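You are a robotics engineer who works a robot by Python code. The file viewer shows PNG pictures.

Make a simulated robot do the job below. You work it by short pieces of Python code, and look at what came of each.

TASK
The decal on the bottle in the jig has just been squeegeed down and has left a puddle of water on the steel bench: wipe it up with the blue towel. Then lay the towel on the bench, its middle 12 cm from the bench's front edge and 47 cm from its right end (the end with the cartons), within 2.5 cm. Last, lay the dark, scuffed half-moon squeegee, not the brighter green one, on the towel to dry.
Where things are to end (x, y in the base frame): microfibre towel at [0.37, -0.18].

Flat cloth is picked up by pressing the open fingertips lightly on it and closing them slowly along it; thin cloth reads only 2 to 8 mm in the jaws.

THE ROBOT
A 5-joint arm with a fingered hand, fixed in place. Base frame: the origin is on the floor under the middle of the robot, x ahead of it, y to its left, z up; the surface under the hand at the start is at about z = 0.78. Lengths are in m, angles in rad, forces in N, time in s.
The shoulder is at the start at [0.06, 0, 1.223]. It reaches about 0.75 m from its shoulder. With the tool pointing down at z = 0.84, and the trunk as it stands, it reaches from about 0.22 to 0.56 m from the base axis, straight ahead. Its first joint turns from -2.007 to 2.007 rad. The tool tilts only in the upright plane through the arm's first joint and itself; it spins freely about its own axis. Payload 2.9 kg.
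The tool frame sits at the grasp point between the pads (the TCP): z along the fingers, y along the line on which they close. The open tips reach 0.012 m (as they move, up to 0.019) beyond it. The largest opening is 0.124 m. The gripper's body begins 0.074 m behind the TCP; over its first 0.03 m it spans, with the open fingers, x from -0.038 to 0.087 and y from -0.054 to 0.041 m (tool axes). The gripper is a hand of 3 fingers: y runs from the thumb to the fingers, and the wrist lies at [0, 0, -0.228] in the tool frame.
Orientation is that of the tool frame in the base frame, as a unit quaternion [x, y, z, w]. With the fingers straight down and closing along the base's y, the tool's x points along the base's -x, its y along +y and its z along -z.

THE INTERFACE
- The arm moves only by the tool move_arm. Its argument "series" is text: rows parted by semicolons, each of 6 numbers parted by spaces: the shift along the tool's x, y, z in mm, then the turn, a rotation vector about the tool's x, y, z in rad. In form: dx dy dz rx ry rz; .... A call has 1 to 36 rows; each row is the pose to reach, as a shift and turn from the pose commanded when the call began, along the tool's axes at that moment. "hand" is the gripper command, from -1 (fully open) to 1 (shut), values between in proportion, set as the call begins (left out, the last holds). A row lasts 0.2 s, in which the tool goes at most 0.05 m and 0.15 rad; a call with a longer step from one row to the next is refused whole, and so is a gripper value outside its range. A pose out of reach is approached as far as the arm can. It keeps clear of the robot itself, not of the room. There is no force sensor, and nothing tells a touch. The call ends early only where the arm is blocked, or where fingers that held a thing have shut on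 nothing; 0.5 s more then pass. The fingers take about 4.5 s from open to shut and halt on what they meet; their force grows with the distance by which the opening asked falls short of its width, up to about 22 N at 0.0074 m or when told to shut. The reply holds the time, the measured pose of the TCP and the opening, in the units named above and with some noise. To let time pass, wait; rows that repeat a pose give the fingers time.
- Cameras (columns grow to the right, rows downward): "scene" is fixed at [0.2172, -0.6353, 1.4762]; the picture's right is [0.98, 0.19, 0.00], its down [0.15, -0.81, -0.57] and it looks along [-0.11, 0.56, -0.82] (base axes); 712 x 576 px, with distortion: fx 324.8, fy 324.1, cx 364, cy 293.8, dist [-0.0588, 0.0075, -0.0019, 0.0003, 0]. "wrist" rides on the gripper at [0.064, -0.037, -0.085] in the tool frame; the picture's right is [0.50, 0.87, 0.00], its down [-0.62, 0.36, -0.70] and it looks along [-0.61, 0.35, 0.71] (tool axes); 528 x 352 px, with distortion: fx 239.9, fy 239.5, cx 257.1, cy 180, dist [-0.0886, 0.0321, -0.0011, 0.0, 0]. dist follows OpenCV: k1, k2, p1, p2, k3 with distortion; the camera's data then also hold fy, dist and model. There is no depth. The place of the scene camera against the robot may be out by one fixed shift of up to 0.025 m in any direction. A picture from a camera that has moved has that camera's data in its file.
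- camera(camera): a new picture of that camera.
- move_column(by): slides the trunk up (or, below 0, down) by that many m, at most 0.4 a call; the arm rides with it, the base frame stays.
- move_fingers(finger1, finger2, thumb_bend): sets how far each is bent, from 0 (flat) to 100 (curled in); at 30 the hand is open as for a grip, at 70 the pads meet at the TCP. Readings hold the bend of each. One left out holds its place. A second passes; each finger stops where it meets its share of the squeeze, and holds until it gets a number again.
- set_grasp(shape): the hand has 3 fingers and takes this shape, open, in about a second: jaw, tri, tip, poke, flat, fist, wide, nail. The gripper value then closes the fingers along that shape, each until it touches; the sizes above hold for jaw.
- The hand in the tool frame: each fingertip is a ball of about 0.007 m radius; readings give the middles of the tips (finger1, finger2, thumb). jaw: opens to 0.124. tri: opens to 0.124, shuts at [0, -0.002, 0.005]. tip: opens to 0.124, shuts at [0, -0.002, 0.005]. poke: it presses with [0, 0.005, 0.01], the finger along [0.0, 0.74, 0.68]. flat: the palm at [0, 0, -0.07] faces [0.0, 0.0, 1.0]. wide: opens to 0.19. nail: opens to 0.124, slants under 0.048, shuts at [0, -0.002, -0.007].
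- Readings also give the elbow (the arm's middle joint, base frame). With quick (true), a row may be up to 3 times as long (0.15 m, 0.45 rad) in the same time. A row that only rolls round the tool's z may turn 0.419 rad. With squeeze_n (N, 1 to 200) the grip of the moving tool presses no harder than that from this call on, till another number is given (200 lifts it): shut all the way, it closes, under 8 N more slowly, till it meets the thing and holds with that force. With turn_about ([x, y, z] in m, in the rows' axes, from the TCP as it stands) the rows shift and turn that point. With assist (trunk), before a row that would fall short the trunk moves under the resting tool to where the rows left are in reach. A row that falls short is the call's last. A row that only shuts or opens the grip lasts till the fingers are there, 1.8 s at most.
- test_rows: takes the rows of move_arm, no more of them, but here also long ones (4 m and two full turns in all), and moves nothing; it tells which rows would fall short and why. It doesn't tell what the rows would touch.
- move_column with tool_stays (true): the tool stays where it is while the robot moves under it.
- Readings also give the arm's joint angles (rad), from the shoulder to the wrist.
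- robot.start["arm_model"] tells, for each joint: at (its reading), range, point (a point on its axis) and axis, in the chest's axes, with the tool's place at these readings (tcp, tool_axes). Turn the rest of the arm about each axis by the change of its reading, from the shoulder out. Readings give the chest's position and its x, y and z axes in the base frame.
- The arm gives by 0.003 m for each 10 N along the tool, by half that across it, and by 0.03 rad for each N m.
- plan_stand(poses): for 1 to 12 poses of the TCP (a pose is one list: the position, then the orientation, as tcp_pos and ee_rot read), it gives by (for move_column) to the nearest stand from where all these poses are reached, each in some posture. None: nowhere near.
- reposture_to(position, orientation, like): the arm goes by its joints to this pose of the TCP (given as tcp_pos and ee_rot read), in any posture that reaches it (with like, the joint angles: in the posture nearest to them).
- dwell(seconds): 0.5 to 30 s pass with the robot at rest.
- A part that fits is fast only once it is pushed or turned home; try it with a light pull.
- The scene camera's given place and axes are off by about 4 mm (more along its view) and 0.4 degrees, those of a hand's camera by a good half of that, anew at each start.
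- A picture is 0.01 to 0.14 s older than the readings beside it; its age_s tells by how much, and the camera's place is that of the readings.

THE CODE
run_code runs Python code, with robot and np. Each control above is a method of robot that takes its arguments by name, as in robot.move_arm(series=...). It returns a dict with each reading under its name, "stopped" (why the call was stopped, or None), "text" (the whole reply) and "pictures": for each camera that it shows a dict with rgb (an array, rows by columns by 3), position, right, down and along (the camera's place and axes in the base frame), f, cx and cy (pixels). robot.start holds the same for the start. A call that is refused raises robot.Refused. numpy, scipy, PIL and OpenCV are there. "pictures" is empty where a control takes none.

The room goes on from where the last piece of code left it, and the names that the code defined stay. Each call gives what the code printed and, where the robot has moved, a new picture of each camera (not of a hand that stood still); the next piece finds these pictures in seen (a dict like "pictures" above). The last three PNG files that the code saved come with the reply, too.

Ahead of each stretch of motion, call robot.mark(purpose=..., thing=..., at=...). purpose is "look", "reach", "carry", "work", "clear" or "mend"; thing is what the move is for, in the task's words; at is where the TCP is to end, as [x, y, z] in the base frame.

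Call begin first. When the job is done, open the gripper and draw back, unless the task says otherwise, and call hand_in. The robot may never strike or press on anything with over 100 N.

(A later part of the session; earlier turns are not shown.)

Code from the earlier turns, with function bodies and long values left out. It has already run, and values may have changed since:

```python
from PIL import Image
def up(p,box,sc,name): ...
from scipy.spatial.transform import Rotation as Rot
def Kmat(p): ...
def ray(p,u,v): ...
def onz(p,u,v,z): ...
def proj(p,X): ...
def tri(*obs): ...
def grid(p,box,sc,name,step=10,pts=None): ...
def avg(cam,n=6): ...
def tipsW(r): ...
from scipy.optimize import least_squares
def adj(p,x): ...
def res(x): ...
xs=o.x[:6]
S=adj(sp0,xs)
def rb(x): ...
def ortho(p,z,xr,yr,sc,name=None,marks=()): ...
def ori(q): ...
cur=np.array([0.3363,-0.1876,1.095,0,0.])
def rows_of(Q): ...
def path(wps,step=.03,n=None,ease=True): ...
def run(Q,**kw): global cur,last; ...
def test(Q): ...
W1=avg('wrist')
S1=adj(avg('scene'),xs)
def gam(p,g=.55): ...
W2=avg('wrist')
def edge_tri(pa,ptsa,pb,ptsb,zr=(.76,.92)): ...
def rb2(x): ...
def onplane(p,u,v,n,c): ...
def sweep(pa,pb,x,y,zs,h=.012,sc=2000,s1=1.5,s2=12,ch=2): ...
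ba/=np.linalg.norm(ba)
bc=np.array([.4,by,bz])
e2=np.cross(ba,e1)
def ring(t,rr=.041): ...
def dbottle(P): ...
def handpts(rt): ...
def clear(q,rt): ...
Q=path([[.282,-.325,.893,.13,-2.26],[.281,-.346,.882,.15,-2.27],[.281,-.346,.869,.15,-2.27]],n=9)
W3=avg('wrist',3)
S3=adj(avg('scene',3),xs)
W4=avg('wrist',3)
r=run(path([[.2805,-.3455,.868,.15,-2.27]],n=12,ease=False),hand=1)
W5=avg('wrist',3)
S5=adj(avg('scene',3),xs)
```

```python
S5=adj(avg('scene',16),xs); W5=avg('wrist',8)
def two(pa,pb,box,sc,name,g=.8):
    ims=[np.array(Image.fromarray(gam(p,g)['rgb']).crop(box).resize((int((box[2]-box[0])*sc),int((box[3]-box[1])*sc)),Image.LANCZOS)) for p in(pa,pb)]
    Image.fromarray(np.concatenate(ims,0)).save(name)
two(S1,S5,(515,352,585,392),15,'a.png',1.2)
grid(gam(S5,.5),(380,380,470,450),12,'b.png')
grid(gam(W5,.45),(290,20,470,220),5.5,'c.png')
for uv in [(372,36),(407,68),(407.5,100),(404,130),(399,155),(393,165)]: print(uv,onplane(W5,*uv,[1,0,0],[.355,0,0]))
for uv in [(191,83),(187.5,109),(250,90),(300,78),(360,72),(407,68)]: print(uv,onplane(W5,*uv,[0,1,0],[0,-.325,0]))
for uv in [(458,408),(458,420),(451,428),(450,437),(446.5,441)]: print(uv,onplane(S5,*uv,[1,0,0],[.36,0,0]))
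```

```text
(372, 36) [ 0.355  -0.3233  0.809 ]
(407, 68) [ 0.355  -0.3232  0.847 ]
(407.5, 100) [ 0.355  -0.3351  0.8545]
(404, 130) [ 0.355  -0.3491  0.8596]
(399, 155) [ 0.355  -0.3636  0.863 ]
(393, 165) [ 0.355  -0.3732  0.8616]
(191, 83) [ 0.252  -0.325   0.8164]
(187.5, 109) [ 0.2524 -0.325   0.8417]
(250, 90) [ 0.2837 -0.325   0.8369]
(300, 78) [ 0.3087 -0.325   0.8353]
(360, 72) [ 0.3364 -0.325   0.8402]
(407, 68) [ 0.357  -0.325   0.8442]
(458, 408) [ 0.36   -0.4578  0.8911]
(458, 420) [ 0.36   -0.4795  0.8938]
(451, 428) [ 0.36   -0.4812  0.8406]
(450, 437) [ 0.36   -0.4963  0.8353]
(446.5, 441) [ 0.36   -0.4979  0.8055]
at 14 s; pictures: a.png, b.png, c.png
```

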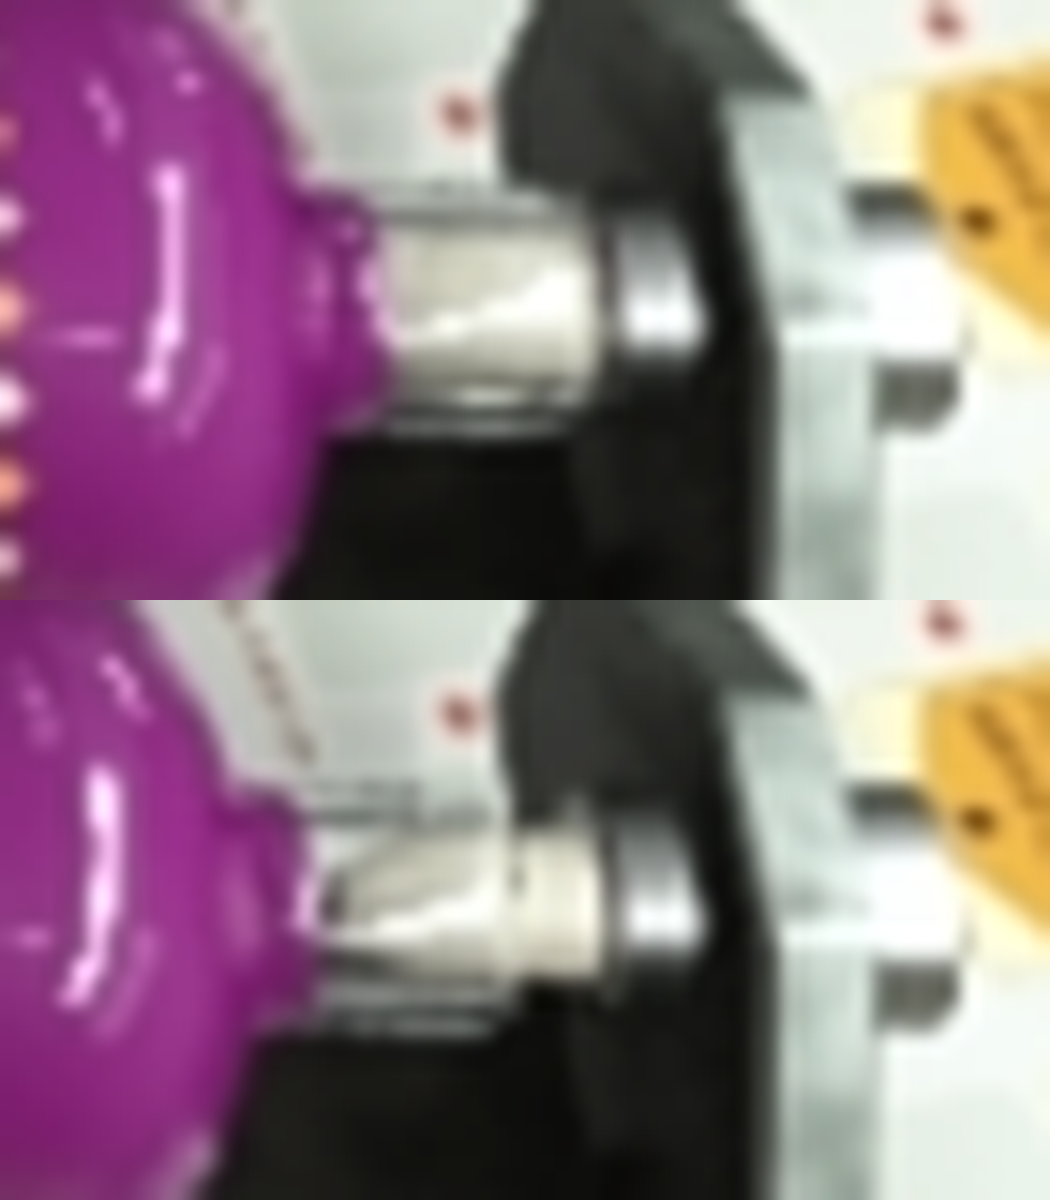

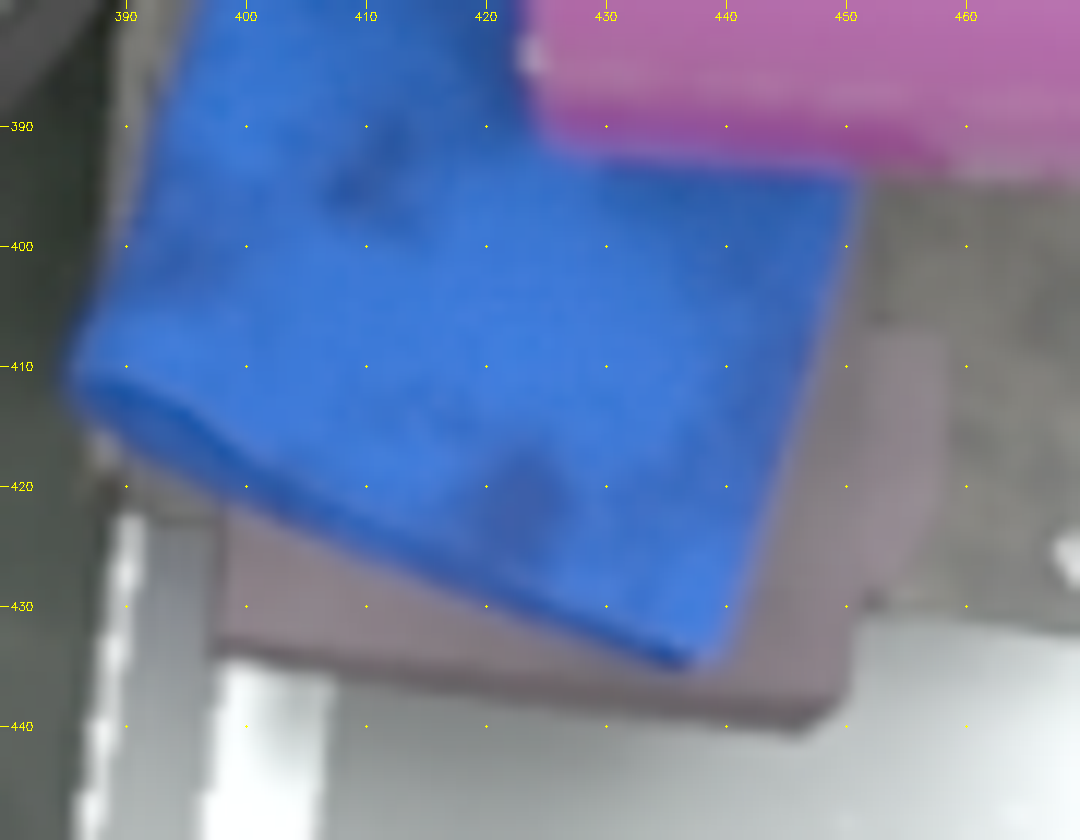

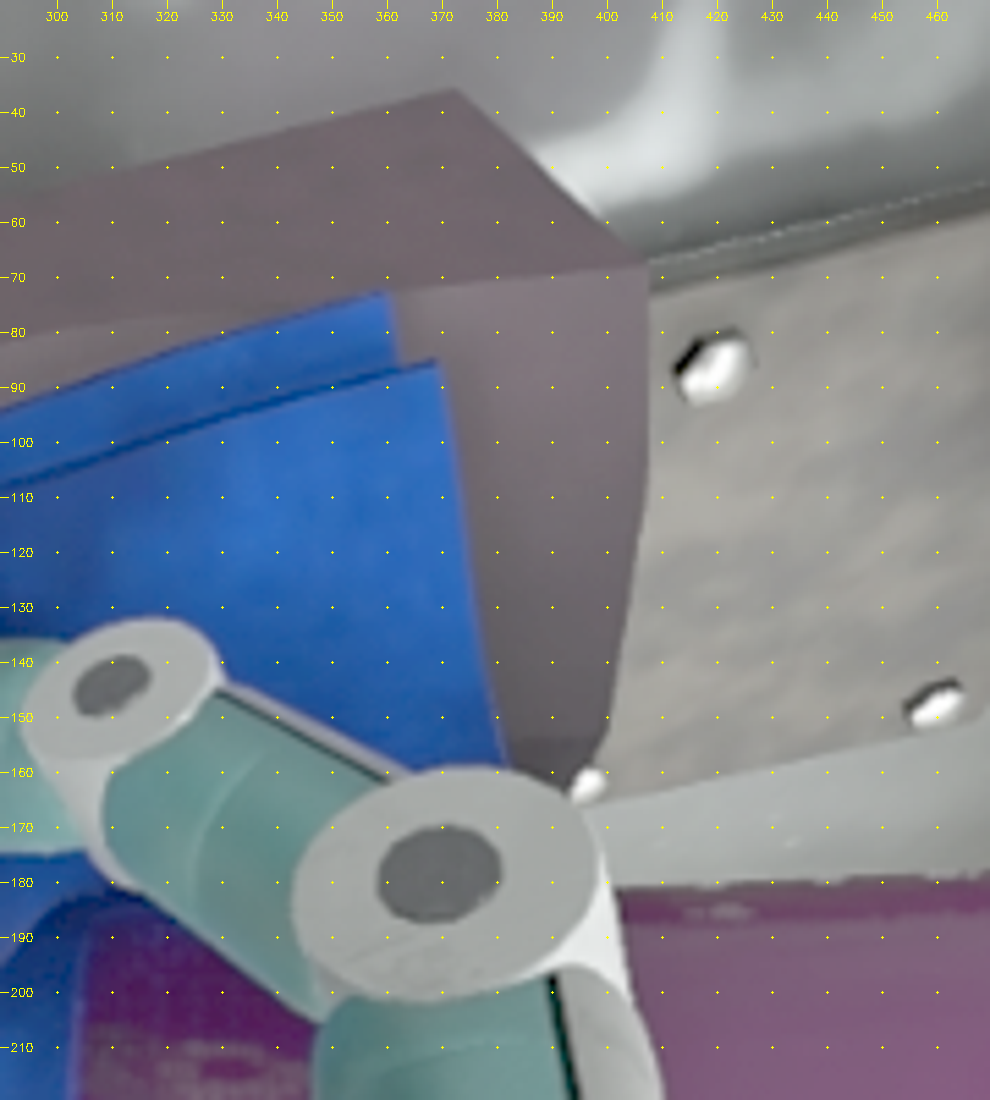

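```python
def dbottle(P):
    D=P-bc; t=D@ba; rad=np.linalg.norm(D-np.outer(t,ba),axis=1)-.042; ax=-.111-t
    return np.where(ax>0,np.hypot(np.maximum(rad,0),ax),rad)
for q in [cur,[.295,-.336,.874,.15,-2.27],[.315,-.324,.877,.15,-2.27],[.345,-.31,.877,.15,-2.27],[.38,-.30,.877,.15,-2.27]]: clear(q,.013)
robot.mark(purpose='carry',thing='blue towel',at=[.315,-.323,.877])
r=run(path([[.295,-.336,.874,.15,-2.27],[.315,-.323,.877,.15,-2.27]],n=6))
def look(box=(370,280,590,450),sc=5,n=3):
    global Wc,Sc
    Wc=avg('wrist',n); Sc=adj(avg('scene',n),xs)
    grid(gam(Wc,.7),(0,0,528,352),2.2,'a.png',step=40)
    grid(Sc,box,sc,'b.png',pts=tipsW(last))
look()
```

```text
[ 0.2805 -0.3455  0.868   0.15   -2.27  ] {'body': 0.0094, 'f1': 0.0136, 'f2': 0.0056, 'th': 0.0288} [array([ 0.293, -0.342,  0.863]), array([ 0.279, -0.359,  0.864]), array([ 0.271, -0.338,  0.861])]
[0.295, -0.336, 0.874, 0.15, -2.27] {'body': 0.016, 'f1': 0.0213, 'f2': -0.0077, 'th': 0.0271} [array([ 0.308, -0.332,  0.87 ]), array([ 0.293, -0.349,  0.87 ]), array([ 0.286, -0.328,  0.867])]
[0.315, -0.324, 0.877, 0.15, -2.27] {'body': 0.0213, 'f1': 0.0323, 'f2': -0.012, 'th': 0.0367} [array([ 0.328, -0.32 ,  0.873]), array([ 0.313, -0.337,  0.873]), array([ 0.306, -0.316,  0.87 ])]
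[0.345, -0.31, 0.877, 0.15, -2.27] {'body': 0.0255, 'f1': 0.046, 'f2': -0.0037, 'th': 0.0509} [array([ 0.358, -0.306,  0.873]), array([ 0.343, -0.323,  0.873]), array([ 0.336, -0.302,  0.87 ])]
[0.38, -0.3, 0.877, 0.15, -2.27] {'body': 0.0278, 'f1': 0.0559, 'f2': 0.0026, 'th': 0.0616} [array([ 0.393, -0.296,  0.873]), array([ 0.378, -0.313,  0.873]), array([ 0.371, -0.292,  0.87 ])]
stopped None t 15.8 cmd [ 0.315 -0.323  0.877  0.15  -2.27 ] tcp [0.3077, -0.3173, 0.876] err [-0.0073  0.0057 -0.001 ] rot err [ 0.0001 -0.0135 -0.036 ] open 0.0197 bend [69.0, 68.0, 65.0] 
 tips [[0.0106, 0.0064, 0.0008], [-0.0105, 0.0054, 0.0024], [-0.0003, -0.0104, 0.0037]] j [0.895, 1.155, 0.0, 1.735, 0.0, 0.096, -0.162]
at 16 s; pictures: scene, wrist, a.png, b.png
```

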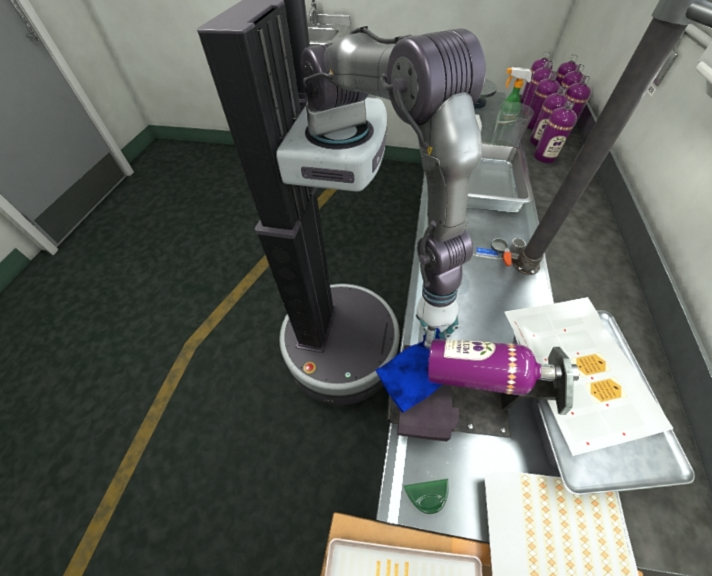

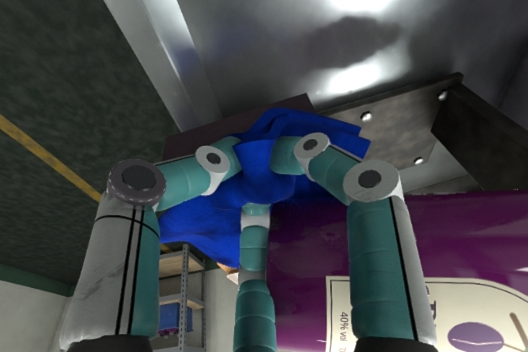

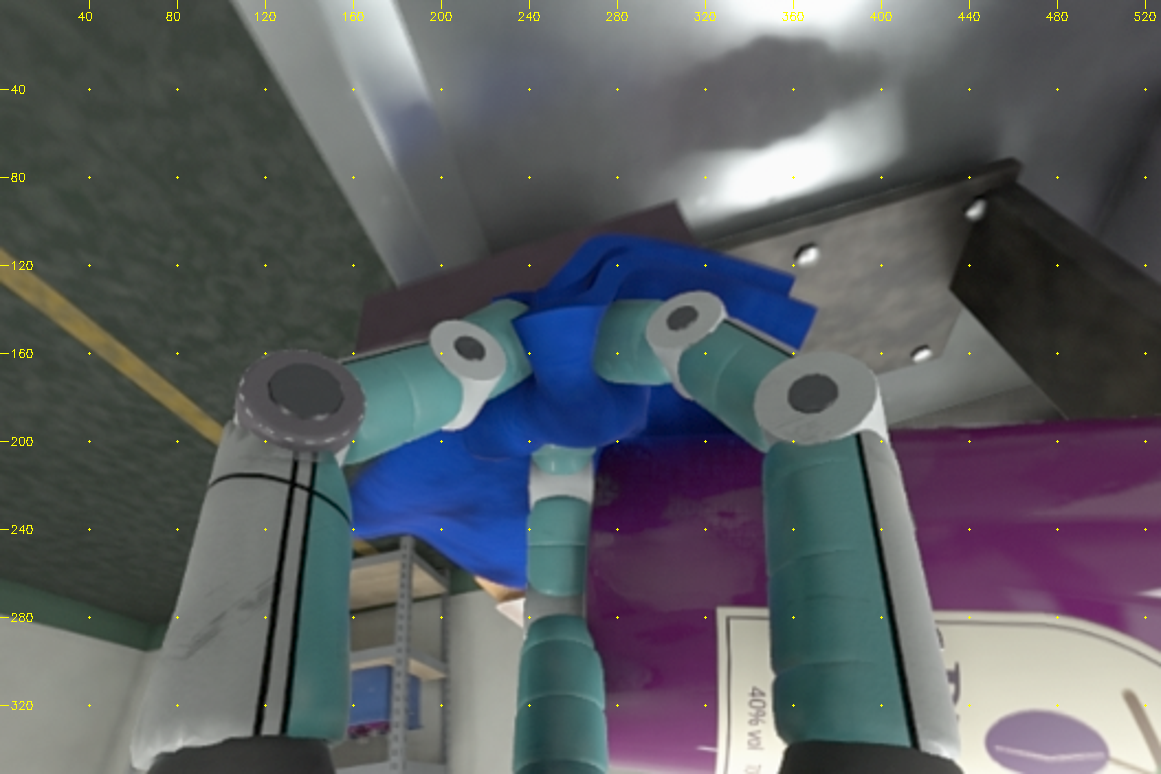

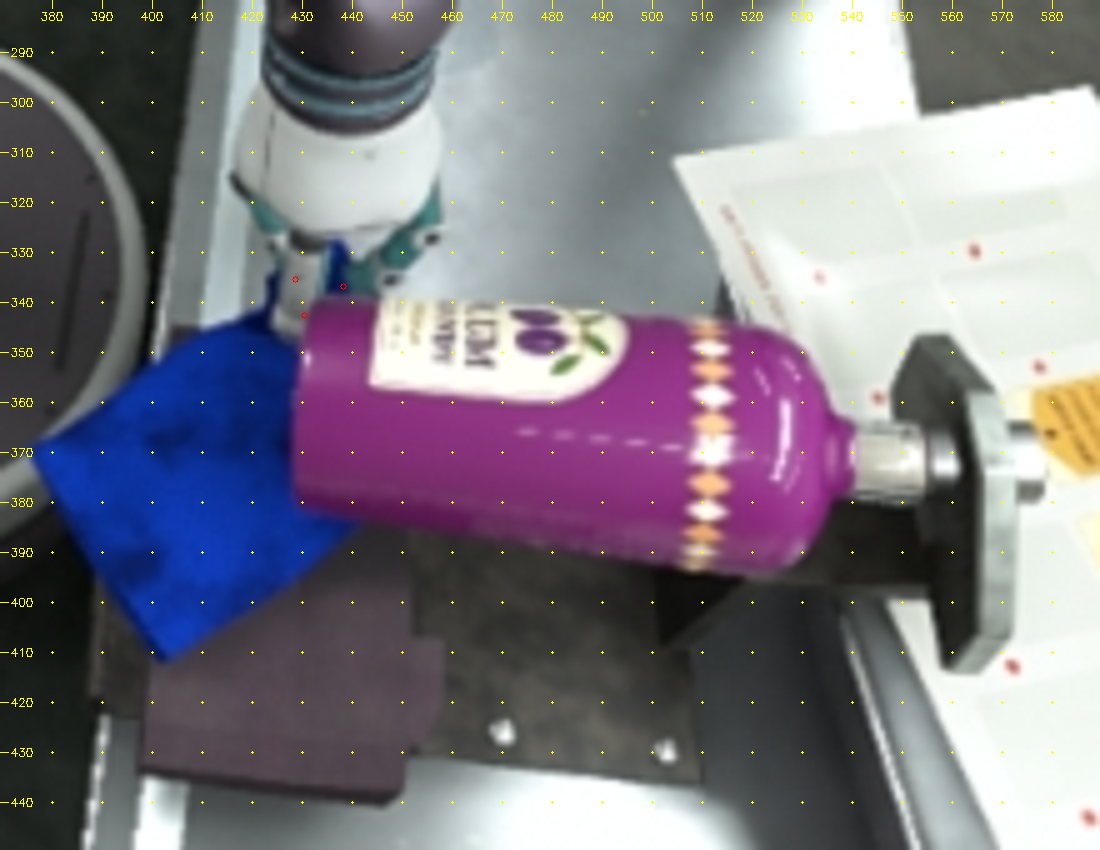

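```python
W6=avg('wrist',6); S6=adj(avg('scene',10),xs); r6=last
Rr=Rot.from_quat(r6['ee_rot']); tp=np.array(r6['tcp_pos'])
for uv in [(138,177),(212.5,157.5)]:
    print('knuckle',Rr.inv().apply(onplane(W6,*uv,Rr.apply([1,0,0]),tp+Rr.apply([.008,0,0]))-tp))
for uv in [(107,176),(165,182),(60,330),(143,333)]:
    print('outline',Rr.inv().apply(onplane(W6,*uv,Rr.apply([1,0,0]),tp+Rr.apply([.007,0,0]))-tp))
def purple(p):
    a=p['rgb'].astype(float); return ((a[...,0]+a[...,2])/2-a[...,1])*(a[...,0]>.6*a[...,2])
def bottle_state(p):
    m=purple(p); out=[]
    for u in (436,502,518):
        col=m[325:410,u]; idx=np.where(col>30)[0]; out.append((u,325+idx.min()-.5,325+idx.max()+.5))
    vc=int((out[2][1]+out[2][2])/2); row=m[vc-5:vc+6,520:560].mean(0); neck=520+np.where(row>35)[0].max()
    g=p['rgb'][335:395,466:470,1].astype(float).mean(1); idx=np.where(g>190)[0]
    print('sil',out,'neck',neck,'label v',335+idx if len(idx) else None)
for p in (S1,S5,S6): bottle_state(p)
print(r6['chest position'],r6['chest axes'])
grid(gam(S6,.6),(370,320,480,445),9,'a.png')
two(S1,S6,(515,352,585,392),15,'b.png',1.2)
```

```text
knuckle [ 0.008  -0.0452 -0.0331]
knuckle [ 0.008  -0.024  -0.0116]
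outline [ 0.007  -0.0529 -0.0357]
outline [ 0.007  -0.0374 -0.0306]
outline [ 0.007  -0.0461 -0.0736]
outline [ 0.007  -0.0315 -0.0724]
sil [(436, np.float64(347.5), np.float64(391.5)), (502, np.float64(347.5), np.float64(395.5)), (518, np.float64(347.5), np.float64(396.5))] neck 539 label v [347 348 349 350 351 352 353 354 355 356 357 358 359 360 361 362 363 364
 365 366 367 368 369]
sil [(436, np.float64(349.5), np.float64(391.5)), (502, np.float64(351.5), np.float64(394.5)), (518, np.float64(348.5), np.float64(396.5))] neck 535 label v [347 348 353 354 360 361 362 363 364 365 366 367 368 369]
sil [(436, np.float64(339.5), np.float64(382.5)), (502, np.float64(343.5), np.float64(391.5)), (518, np.float64(344.5), np.float64(393.5))] neck 540 label v [342 343 345 346 347 350 351 353 354 355 356 357 358]
[-0.0069, -0.0011, 1.2233] [[1.0, -0.0011, 0.0054], [0.0011, 1.0, 0.0005], [-0.0054, -0.0005, 1.0]]
at 16 s; pictures: a.png, b.png
```

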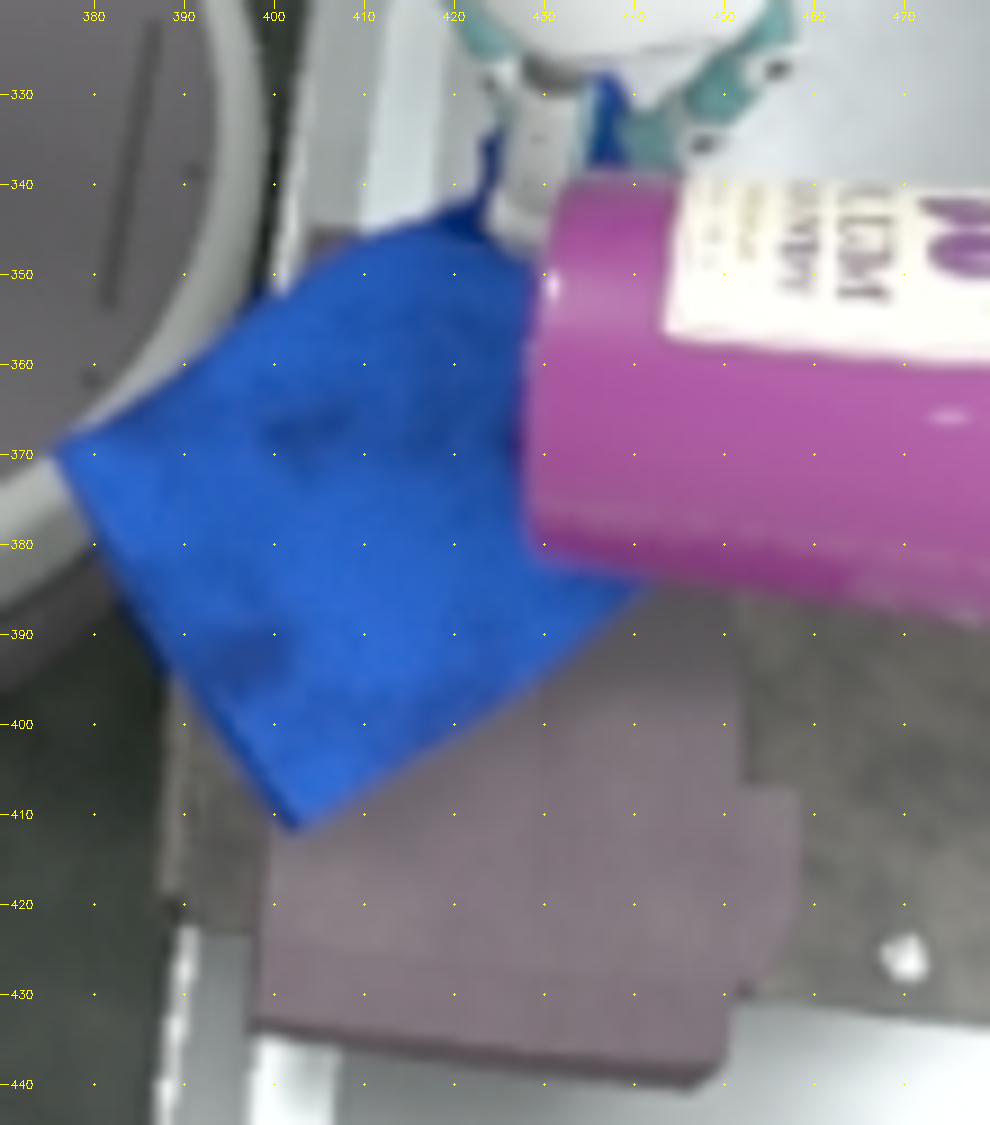

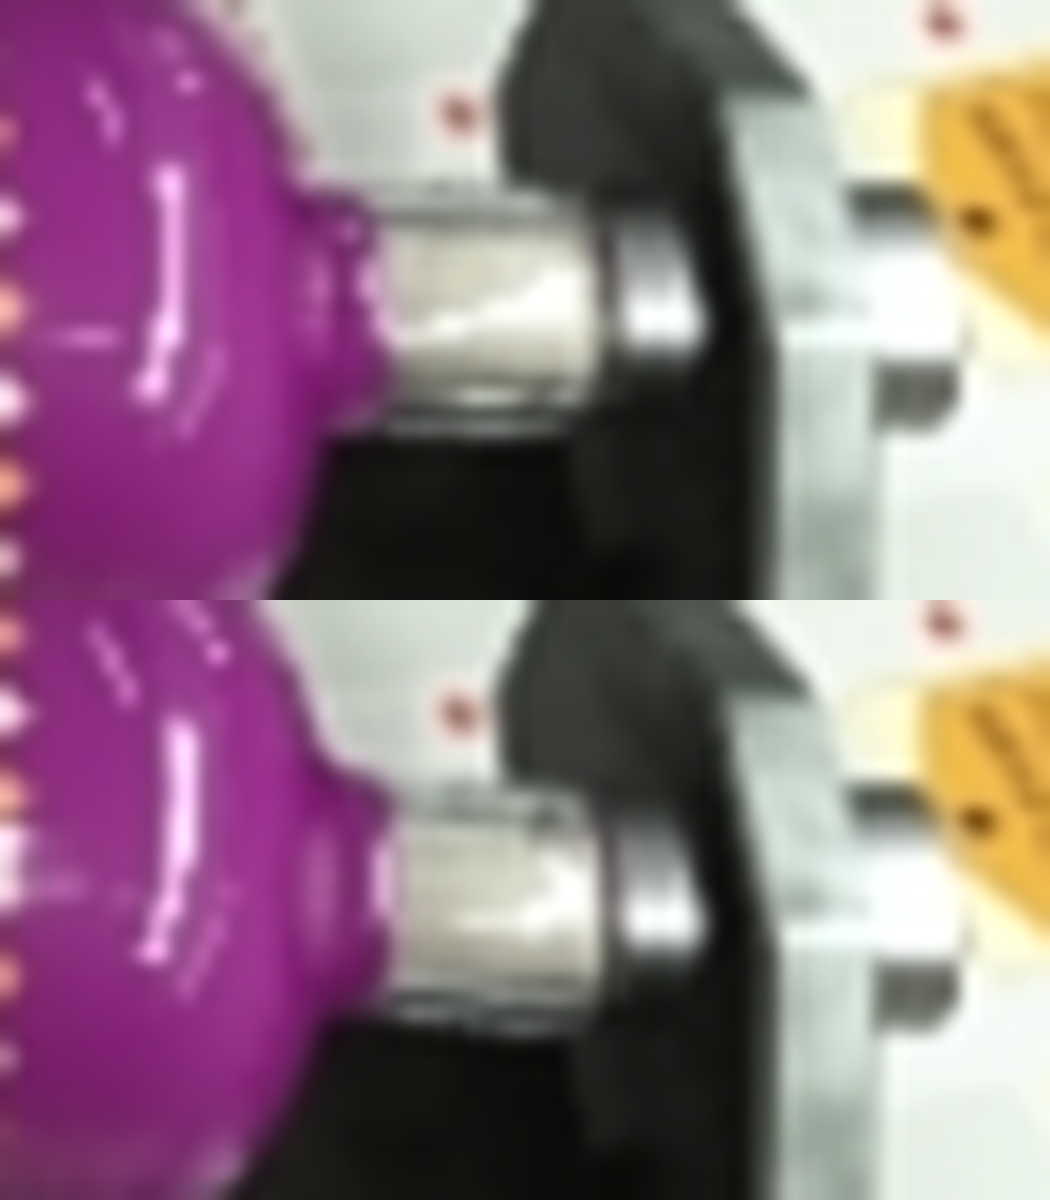

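```python
NECK=bc+ba*0.10; print(NECK)
def fitb(sil_,r0=.0422):
    def f(x):
        a=np.array([1,x[0],x[1]]); a/=np.linalg.norm(a); out=[]
        for p,u,v in sil_:
            o_,d=ray(p,u,v); n=np.cross(a,d); n/=np.linalg.norm(n); out.append(abs((o_-NECK)@n)-r0)
        return out
    o_=least_squares(f,[.05,.23]); a=np.array([1,*o_.x]); a/=np.linalg.norm(a); print(o_.x,o_.fun,'base',NECK-a*.202); return a
m=purple(W6)
for u in (320,340,420,470,510): print(u,m[184:206,u].round())
a0=fitb([(S,436,347.2),(S,436,392.6),(W2,340,236),(W2,370,238.8),(W5,420,181),(W5,460,179.5)])
a6=fitb([(S,436,339.2),(S,436,383.2),(W6,330,197.5),(W6,420,193.5)])
def dbottle(P,a=None,sh=0):
    D=P-NECK; t=D@a; rc=.004
    rad=np.linalg.norm(D-np.outer(t,a),axis=1)-(.0415-rc); ax=-.202-sh+rc-t
    return np.hypot(np.maximum(rad,0),np.maximum(ax,0))+np.minimum(np.maximum(rad,ax),0)-rc
def handpts(rt=None):
    parts={}
    parts['body']=(np.array([[.041*np.cos(a),.041*np.sin(a),z] for a in np.linspace(0,6.28,40) for z in np.linspace(-.07,-.15,12)]),0)
    for n,a in (('f1',30),('f2',150),('th',270)):
        ch=np.array([[.038,-.075],[.0452,-.033],[.024,-.0116],[.011,.003]])
        c=np.concatenate([np.linspace(ch[i],ch[i+1],12) for i in range(3)])
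        parts[n]=(np.stack([c[:,0]*np.cos(np.radians(a)),c[:,0]*np.sin(np.radians(a)),c[:,1]],1),.0085)
    return parts
HP=handpts()
def clear(q,a,sh=0,pr=True):
    q=np.array(q); R=ori(q); d={n:round(float(dbottle(R.apply(P)+q[:3],a,sh).min()-rr),4) for n,(P,rr) in HP.items()}
    rim=NECK-a*(.2+sh)-e2*.041; v=q[:3]-[0,0,.005]-rim
    if pr: print(q,d,'L %.3f'%np.linalg.norm(v),v/np.linalg.norm(v))
    return min(d.values())
clear([.3077,-.3173,.876,.157,-2.306],a6)
for q in [[.30,-.32,.877,.15,-2.27],[.30,-.335,.877,.15,-2.27],[.29,-.34,.88,.15,-2.27],[.28,-.35,.89,.15,-2.1],[.265,-.365,.9,.15,-1.8],[.255,-.38,.91,.15,-1.6],[.258,-.395,.925,.15,-1.57],[.268,-.40,.94,.15,-1.57],[.28,-.40,.955,.15,-1.57],[.305,-.40,.97,.15,-1.57]]: clear(q,a0); clear(q,a6)
```

```text
[ 0.4973 -0.3892  0.945 ]
320 [-0.  0.  0.  0.  0.  0.  0.  0.  0.  0.  0.  0.  0.  0.  0.  0.  0.  0.
  0.  0.  0.  0.]
340 [ -0. -12. -12. -12. -12. -12. -12. -14. -13.  -0.  -0.  -0.  -0.  -0.
  -0.  -8.  -2.   0.   0.   0.  19.  21.]
420 [-4. -4. -3. -3. -2. -2. -2. -2. -2.  2.  6. 13. 18. 24. 27. 29. 28. 26.
 24. 24. 24. 26.]
470 [-2. -2. -2. -2. -0. -0.  2. 10. 18. 24. 28. 30. 29. 28. 26. 26. 26. 26.
 28. 28. 28. 29.]
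510 [-2. -2. -2. -2.  0.  6. 12. 19. 22. 24. 26. 25. 24. 24. 26. 26. 28. 28.
 28. 30. 31. 31.]
[0.043  0.2392] [-0.0011 -0.001  -0.0005 -0.0003  0.0003  0.0006] base [ 0.301  -0.3977  0.898 ]
[-0.0487  0.2318] [-0.0017 -0.0018 -0.0006  0.0004] base [ 0.3007 -0.3796  0.8994]
[ 0.3077 -0.3173  0.876   0.157  -2.306 ] {'body': 0.0165, 'f1': 0.022, 'f2': -0.0065, 'th': 0.0267} L 0.063 [-0.067   0.9821  0.1757]
[ 0.3   -0.32   0.877  0.15  -2.27 ] {'body': 0.0278, 'f1': 0.0346, 'f2': -0.0012, 'th': 0.0401} L 0.079 [-0.154   0.9733  0.17  ]
[ 0.3   -0.32   0.877  0.15  -2.27 ] {'body': 0.0169, 'f1': 0.0187, 'f2': -0.0015, 'th': 0.0265} L 0.062 [-0.1935  0.9613  0.1961]
[ 0.3   -0.335  0.877  0.15  -2.27 ] {'body': 0.0189, 'f1': 0.0205, 'f2': -0.0035, 'th': 0.0268} L 0.065 [-0.1886  0.9598  0.2081]
[ 0.3   -0.335  0.877  0.15  -2.27 ] {'body': 0.0107, 'f1': 0.0051, 'f2': -0.0032, 'th': 0.0156} L 0.047 [-0.2515  0.9337  0.2549]
[ 0.29 -0.34  0.88  0.15 -2.27] {'body': 0.0213, 'f1': 0.015, 'f2': 0.0057, 'th': 0.0266} L 0.063 [-0.3499  0.9001  0.2595]
[ 0.29 -0.34  0.88  0.15 -2.27] {'body': 0.0139, 'f1': -0.0006, 'f2': 0.0058, 'th': 0.0195} L 0.047 [-0.4621  0.8278  0.318 ]
[ 0.28 -0.35  0.89  0.15 -2.1 ] {'body': 0.0286, 'f1': 0.0088, 'f2': 0.0071, 'th': 0.0255} L 0.063 [-0.5119  0.749   0.4207]
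[ 0.28 -0.35  0.89  0.15 -2.1 ] {'body': 0.0228, 'f1': -0.0043, 'f2': 0.0072, 'th': 0.0254} L 0.050 [-0.6377  0.5849  0.5011]
[ 0.265 -0.365  0.9    0.15  -1.8  ] {'body': 0.037, 'f1': 0.0131, 'f2': 0.0089, 'th': 0.0357} L 0.068 [-0.6968  0.4741  0.5383]
[ 0.265 -0.365  0.9    0.15  -1.8  ] {'body': 0.0324, 'f1': 0.0057, 'f2': 0.0095, 'th': 0.038} L 0.060 [-0.7781  0.2369  0.5818]
[ 0.255 -0.38   0.91   0.15  -1.6  ] {'body': 0.0457, 'f1': 0.0202, 'f2': 0.0143, 'th': 0.044} L 0.076 [-0.7561  0.2262  0.6142]
[ 0.255 -0.38   0.91   0.15  -1.6  ] {'body': 0.0417, 'f1': 0.016, 'f2': 0.016, 'th': 0.0449} L 0.073 [-0.7839 -0.0098  0.6209]
[ 0.258 -0.395  0.925  0.15  -1.57 ] {'body': 0.057, 'f1': 0.0157, 'f2': 0.0166, 'th': 0.0383} L 0.082 [-0.6612  0.0258  0.7498]
[ 0.258 -0.395  0.925  0.15  -1.57 ] {'body': 0.054, 'f1': 0.013, 'f2': 0.0187, 'th': 0.0379} L 0.082 [-0.6556 -0.191   0.7305]
[ 0.268 -0.4    0.94   0.15  -1.57 ] {'body': 0.0686, 'f1': 0.0091, 'f2': 0.0112, 'th': 0.0266} L 0.088 [-0.5002 -0.0326  0.8653]
[ 0.268 -0.4    0.94   0.15  -1.57 ] {'body': 0.0661, 'f1': 0.0079, 'f2': 0.0136, 'th': 0.0269} L 0.089 [-0.4912 -0.2316  0.8397]
[ 0.28  -0.4    0.955  0.15  -1.57 ] {'body': 0.0805, 'f1': 0.0067, 'f2': 0.0099, 'th': 0.0188} L 0.097 [-0.3319 -0.0297  0.9428]
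[ 0.28  -0.4    0.955  0.15  -1.57 ] {'body': 0.0782, 'f1': 0.0062, 'f2': 0.0144, 'th': 0.0201} L 0.098 [-0.3265 -0.2118  0.9212]
[ 0.305 -0.4    0.97   0.15  -1.57 ] {'body': 0.0895, 'f1': 0.0143, 'f2': 0.0178, 'th': 0.0179} L 0.107 [-0.0675 -0.027   0.9974]
[ 0.305 -0.4    0.97   0.15  -1.57 ] {'body': 0.0876, 'f1': 0.0137, 'f2': 0.0214, 'th': 0.0196} L 0.107 [-0.0646 -0.193   0.9791]
at 16 s; pictures: none, as the robot has not moved
```

```python
def hug(y,z,yaw,a,sh=-.005,gap=.002,tilt=.15):
    for x in np.arange(.24,.32,.0005):
        if clear([x,y,z,tilt,yaw],a,sh,False)<gap: break
    return [round(x-.0005,4),y,z,tilt,yaw]
WP=[hug(*w,a0) for w in [(-.322,.877,-2.27),(-.335,.880,-2.27),(-.348,.888,-2.2),(-.36,.898,-2.0),(-.375,.908,-1.75),(-.39,.918,-1.6),(-.398,.93,-1.57),(-.40,.945,-1.57),(-.40,.955,-1.57)]]
for q in WP: clear(q,a0,-.005); print('      a6',clear(q,a6,-.005,False))
```

```text
[ 0.301 -0.322  0.877  0.15  -2.27 ] {'body': 0.0263, 'f1': 0.0328, 'f2': 0.0022, 'th': 0.0397} L 0.078 [-0.207   0.9654  0.1586]
      a6 0.0022
[ 0.299 -0.335  0.88   0.15  -2.27 ] {'body': 0.0216, 'f1': 0.0195, 'f2': 0.0022, 'th': 0.0284} L 0.066 [-0.2725  0.934   0.2309]
      a6 0.0023
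[ 0.2945 -0.348   0.888   0.15   -2.2   ] {'body': 0.024, 'f1': 0.0062, 'f2': 0.0023, 'th': 0.0192} L 0.059 [-0.3844  0.8334  0.3971]
      a6 -0.0085
[ 0.2835 -0.36    0.898   0.15   -2.    ] {'body': 0.0323, 'f1': 0.0021, 'f2': 0.0037, 'th': 0.0226} L 0.060 [-0.5595  0.6153  0.5552]
      a6 -0.0081
[ 0.2765 -0.375   0.908   0.15   -1.75  ] {'body': 0.0398, 'f1': 0.0034, 'f2': 0.0023, 'th': 0.0282} L 0.063 [-0.6413  0.3464  0.6847]
      a6 -0.0024
[ 0.276 -0.39   0.918  0.15  -1.6  ] {'body': 0.0469, 'f1': 0.0025, 'f2': 0.0021, 'th': 0.0272} L 0.068 [-0.6071  0.1021  0.7881]
      a6 -0.0009
[ 0.277 -0.398  0.93   0.15  -1.57 ] {'body': 0.0572, 'f1': 0.0024, 'f2': 0.0045, 'th': 0.0238} L 0.077 [-0.5229 -0.0143  0.8523]
      a6 0.0004
[ 0.2815 -0.4     0.945   0.15   -1.57  ] {'body': 0.0705, 'f1': 0.0021, 'f2': 0.0045, 'th': 0.0183} L 0.088 [-0.4047 -0.0352  0.9138]
      a6 0.0017
[ 0.296 -0.4    0.955  0.15  -1.57 ] {'body': 0.0769, 'f1': 0.002, 'f2': 0.0055, 'th': 0.0091} L 0.093 [-0.227  -0.0333  0.9733]
      a6 0.0014
at 16 s; pictures: none, as the robot has not moved
```

```python
robot.mark(purpose='mend',thing='bottle in the jig',at=WP[3][:3])
r=run(path([[.304,-.323,.877,.15,-2.27],[.301,-.335,.88,.15,-2.27]]+WP[2:4],n=11))
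look(); bottle_state(Sc)
```

```text
stopped None t 19.0 cmd [ 0.2835 -0.36    0.898   0.15   -2.    ] tcp [0.2842, -0.36, 0.8979] err [ 0.0007  0.     -0.0001] rot err [-0.005  -0.0038 -0.0012] open 0.017 bend [68.0, 68.0, 66.0] 
 tips [[0.0103, 0.006, 0.0021], [-0.0094, 0.005, 0.0026], [0.0, -0.012, 0.0036]] j [1.016, 1.11, 0.0, 1.676, 0.0, 0.201, -0.586]
sil [(436, np.float64(355.5), np.float64(398.5)), (502, np.float64(349.5), np.float64(398.5)), (518, np.float64(349.5), np.float64(398.5))] neck 540 label v [355 356 357 358 359 360 361 362 364 365 366 367 370 371 373 374 377 378
 379 382 383 384 385 386]
at 19 s; pictures: scene, wrist, a.png, b.png
```

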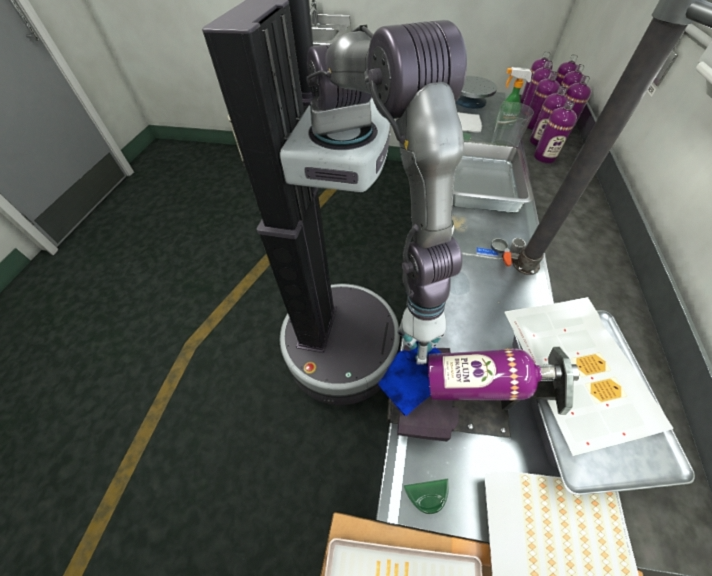

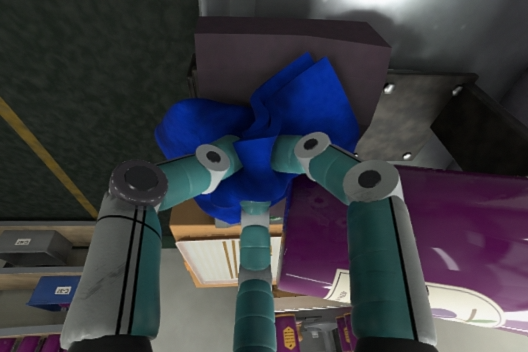

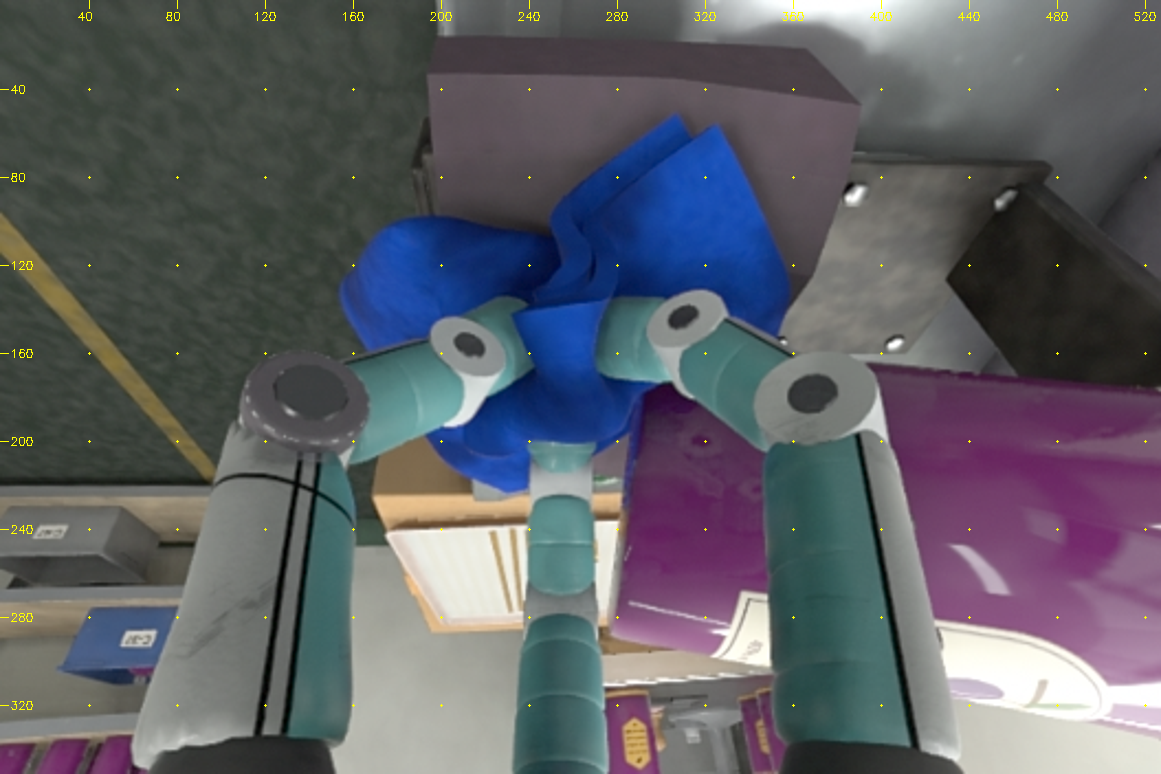

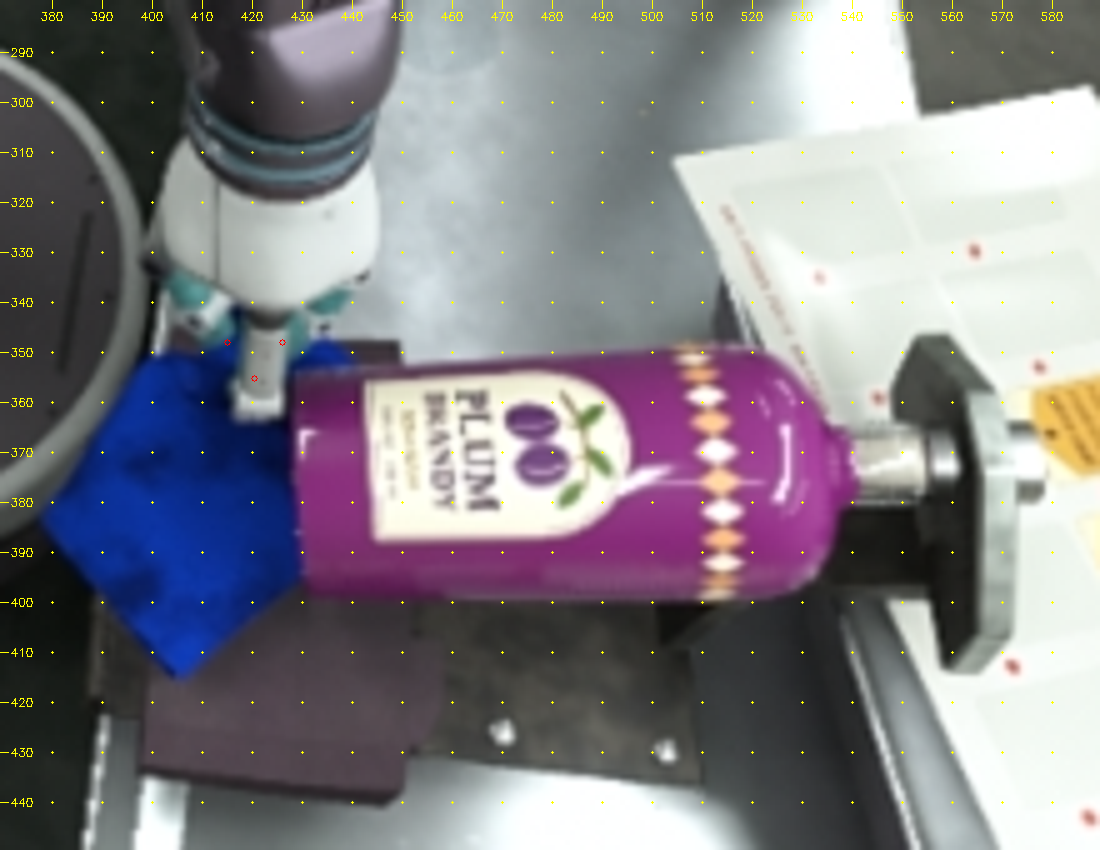

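```python
W7,S7=Wc,Sc
a7=fitb([(S,436,353.5),(S,436,399),(W7,420,167.5),(W7,480,172)])
WP=[hug(*w,a7,gap=.005) for w in [(-.376,.91,-1.85),(-.395,.924,-1.7),(-.412,.94,-1.65),(-.424,.956,-1.65)]]+[[.305,-.432,.975,.15,-1.65]]
for q in WP: clear(q,a7,-.005)
Q=path(WP,n=12); c=min(clear(q,a7,-.005,False) for q in Q); print(c); test(Q); assert c>.002
robot.mark(purpose='carry',thing='blue towel',at=WP[-1][:3])
r=run(Q); look(); 
```

```text
[0.1046 0.2577] [-0.0014 -0.0014 -0.0011  0.001 ] base [ 0.3027 -0.4096  0.8948]
[ 0.278 -0.376  0.91   0.15  -1.85 ] {'body': 0.0462, 'f1': 0.0055, 'f2': 0.0051, 'th': 0.0244} L 0.071 [-0.5726  0.4563  0.6811]
[ 0.2745 -0.395   0.924   0.15   -1.7   ] {'body': 0.0566, 'f1': 0.0052, 'f2': 0.008, 'th': 0.0261} L 0.078 [-0.5692  0.1728  0.8038]
[ 0.2775 -0.412   0.94    0.15   -1.65  ] {'body': 0.069, 'f1': 0.005, 'f2': 0.0096, 'th': 0.023} L 0.089 [-0.4646 -0.0405  0.8846]
[ 0.301 -0.424  0.956  0.15  -1.65 ] {'body': 0.0779, 'f1': 0.005, 'f2': 0.0129, 'th': 0.0117} L 0.097 [-0.1817 -0.1602  0.9702]
[ 0.305 -0.432  0.975  0.15  -1.65 ] {'body': 0.095, 'f1': 0.0238, 'f2': 0.0324, 'th': 0.0294} L 0.117 [-0.1173 -0.2023  0.9723]
-0.0
every row is in reach
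fingertips at the last pose, as now bent (base frame): [[0.311, -0.422, 0.973], [0.31, -0.442, 0.974], [0.294, -0.431, 0.971]]
Traceback (most recent call last):
  File "code23", line 6, in <module>
    Q=path(WP,n=12); c=min(clear(q,a7,-.005,False) for q in Q); print(c); test(Q); assert c>.002
                                                                                          ^^^^^^
AssertionError
at 19 s; pictures: scene, wrist
```

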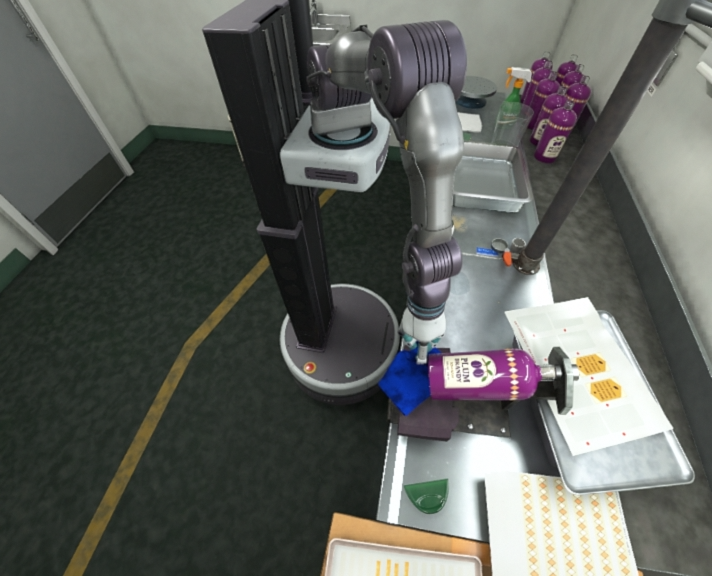

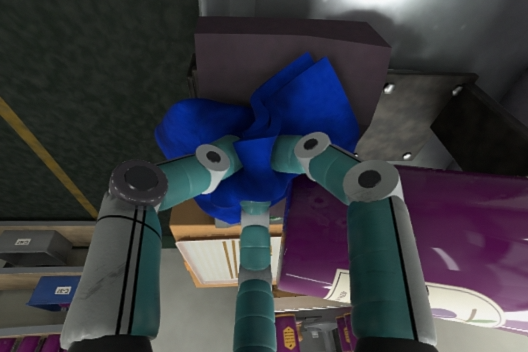

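```python
WP=[[.276,-.376,.91,.15,-1.85],[.272,-.395,.925,.15,-1.72],[.275,-.412,.943,.15,-1.68],[.286,-.423,.96,.15,-1.68],[.298,-.43,.975,.15,-1.68]]
Q=path(WP,n=12); c=[clear(q,a7,-.005,False) for q in Q]; print(c); assert min(c)>.002
robot.mark(purpose='carry',thing='blue towel',at=WP[-1][:3])
r=run(Q); look(); 
```

```text
[0.0044, 0.0051, 0.0059, 0.0068, 0.007, 0.0073, 0.0073, 0.0078, 0.0088, 0.0134, 0.0199, 0.0249]
stopped None t 22.1 cmd [ 0.298 -0.43   0.975  0.15  -1.68 ] tcp [0.2964, -0.4307, 0.9757] err [-0.0016 -0.0007  0.0007] rot err [-0.0019 -0.0007  0.0042] open 0.0171 bend [69.0, 69.0, 66.0] 
 tips [[0.0103, 0.006, 0.0021], [-0.0086, 0.0055, 0.0026], [-0.0008, -0.0096, 0.0032]] j [1.068, 1.063, 0.0, 1.29, 0.0, 0.637, -0.962]
at 23 s; pictures: scene, wrist, a.png, b.png
```

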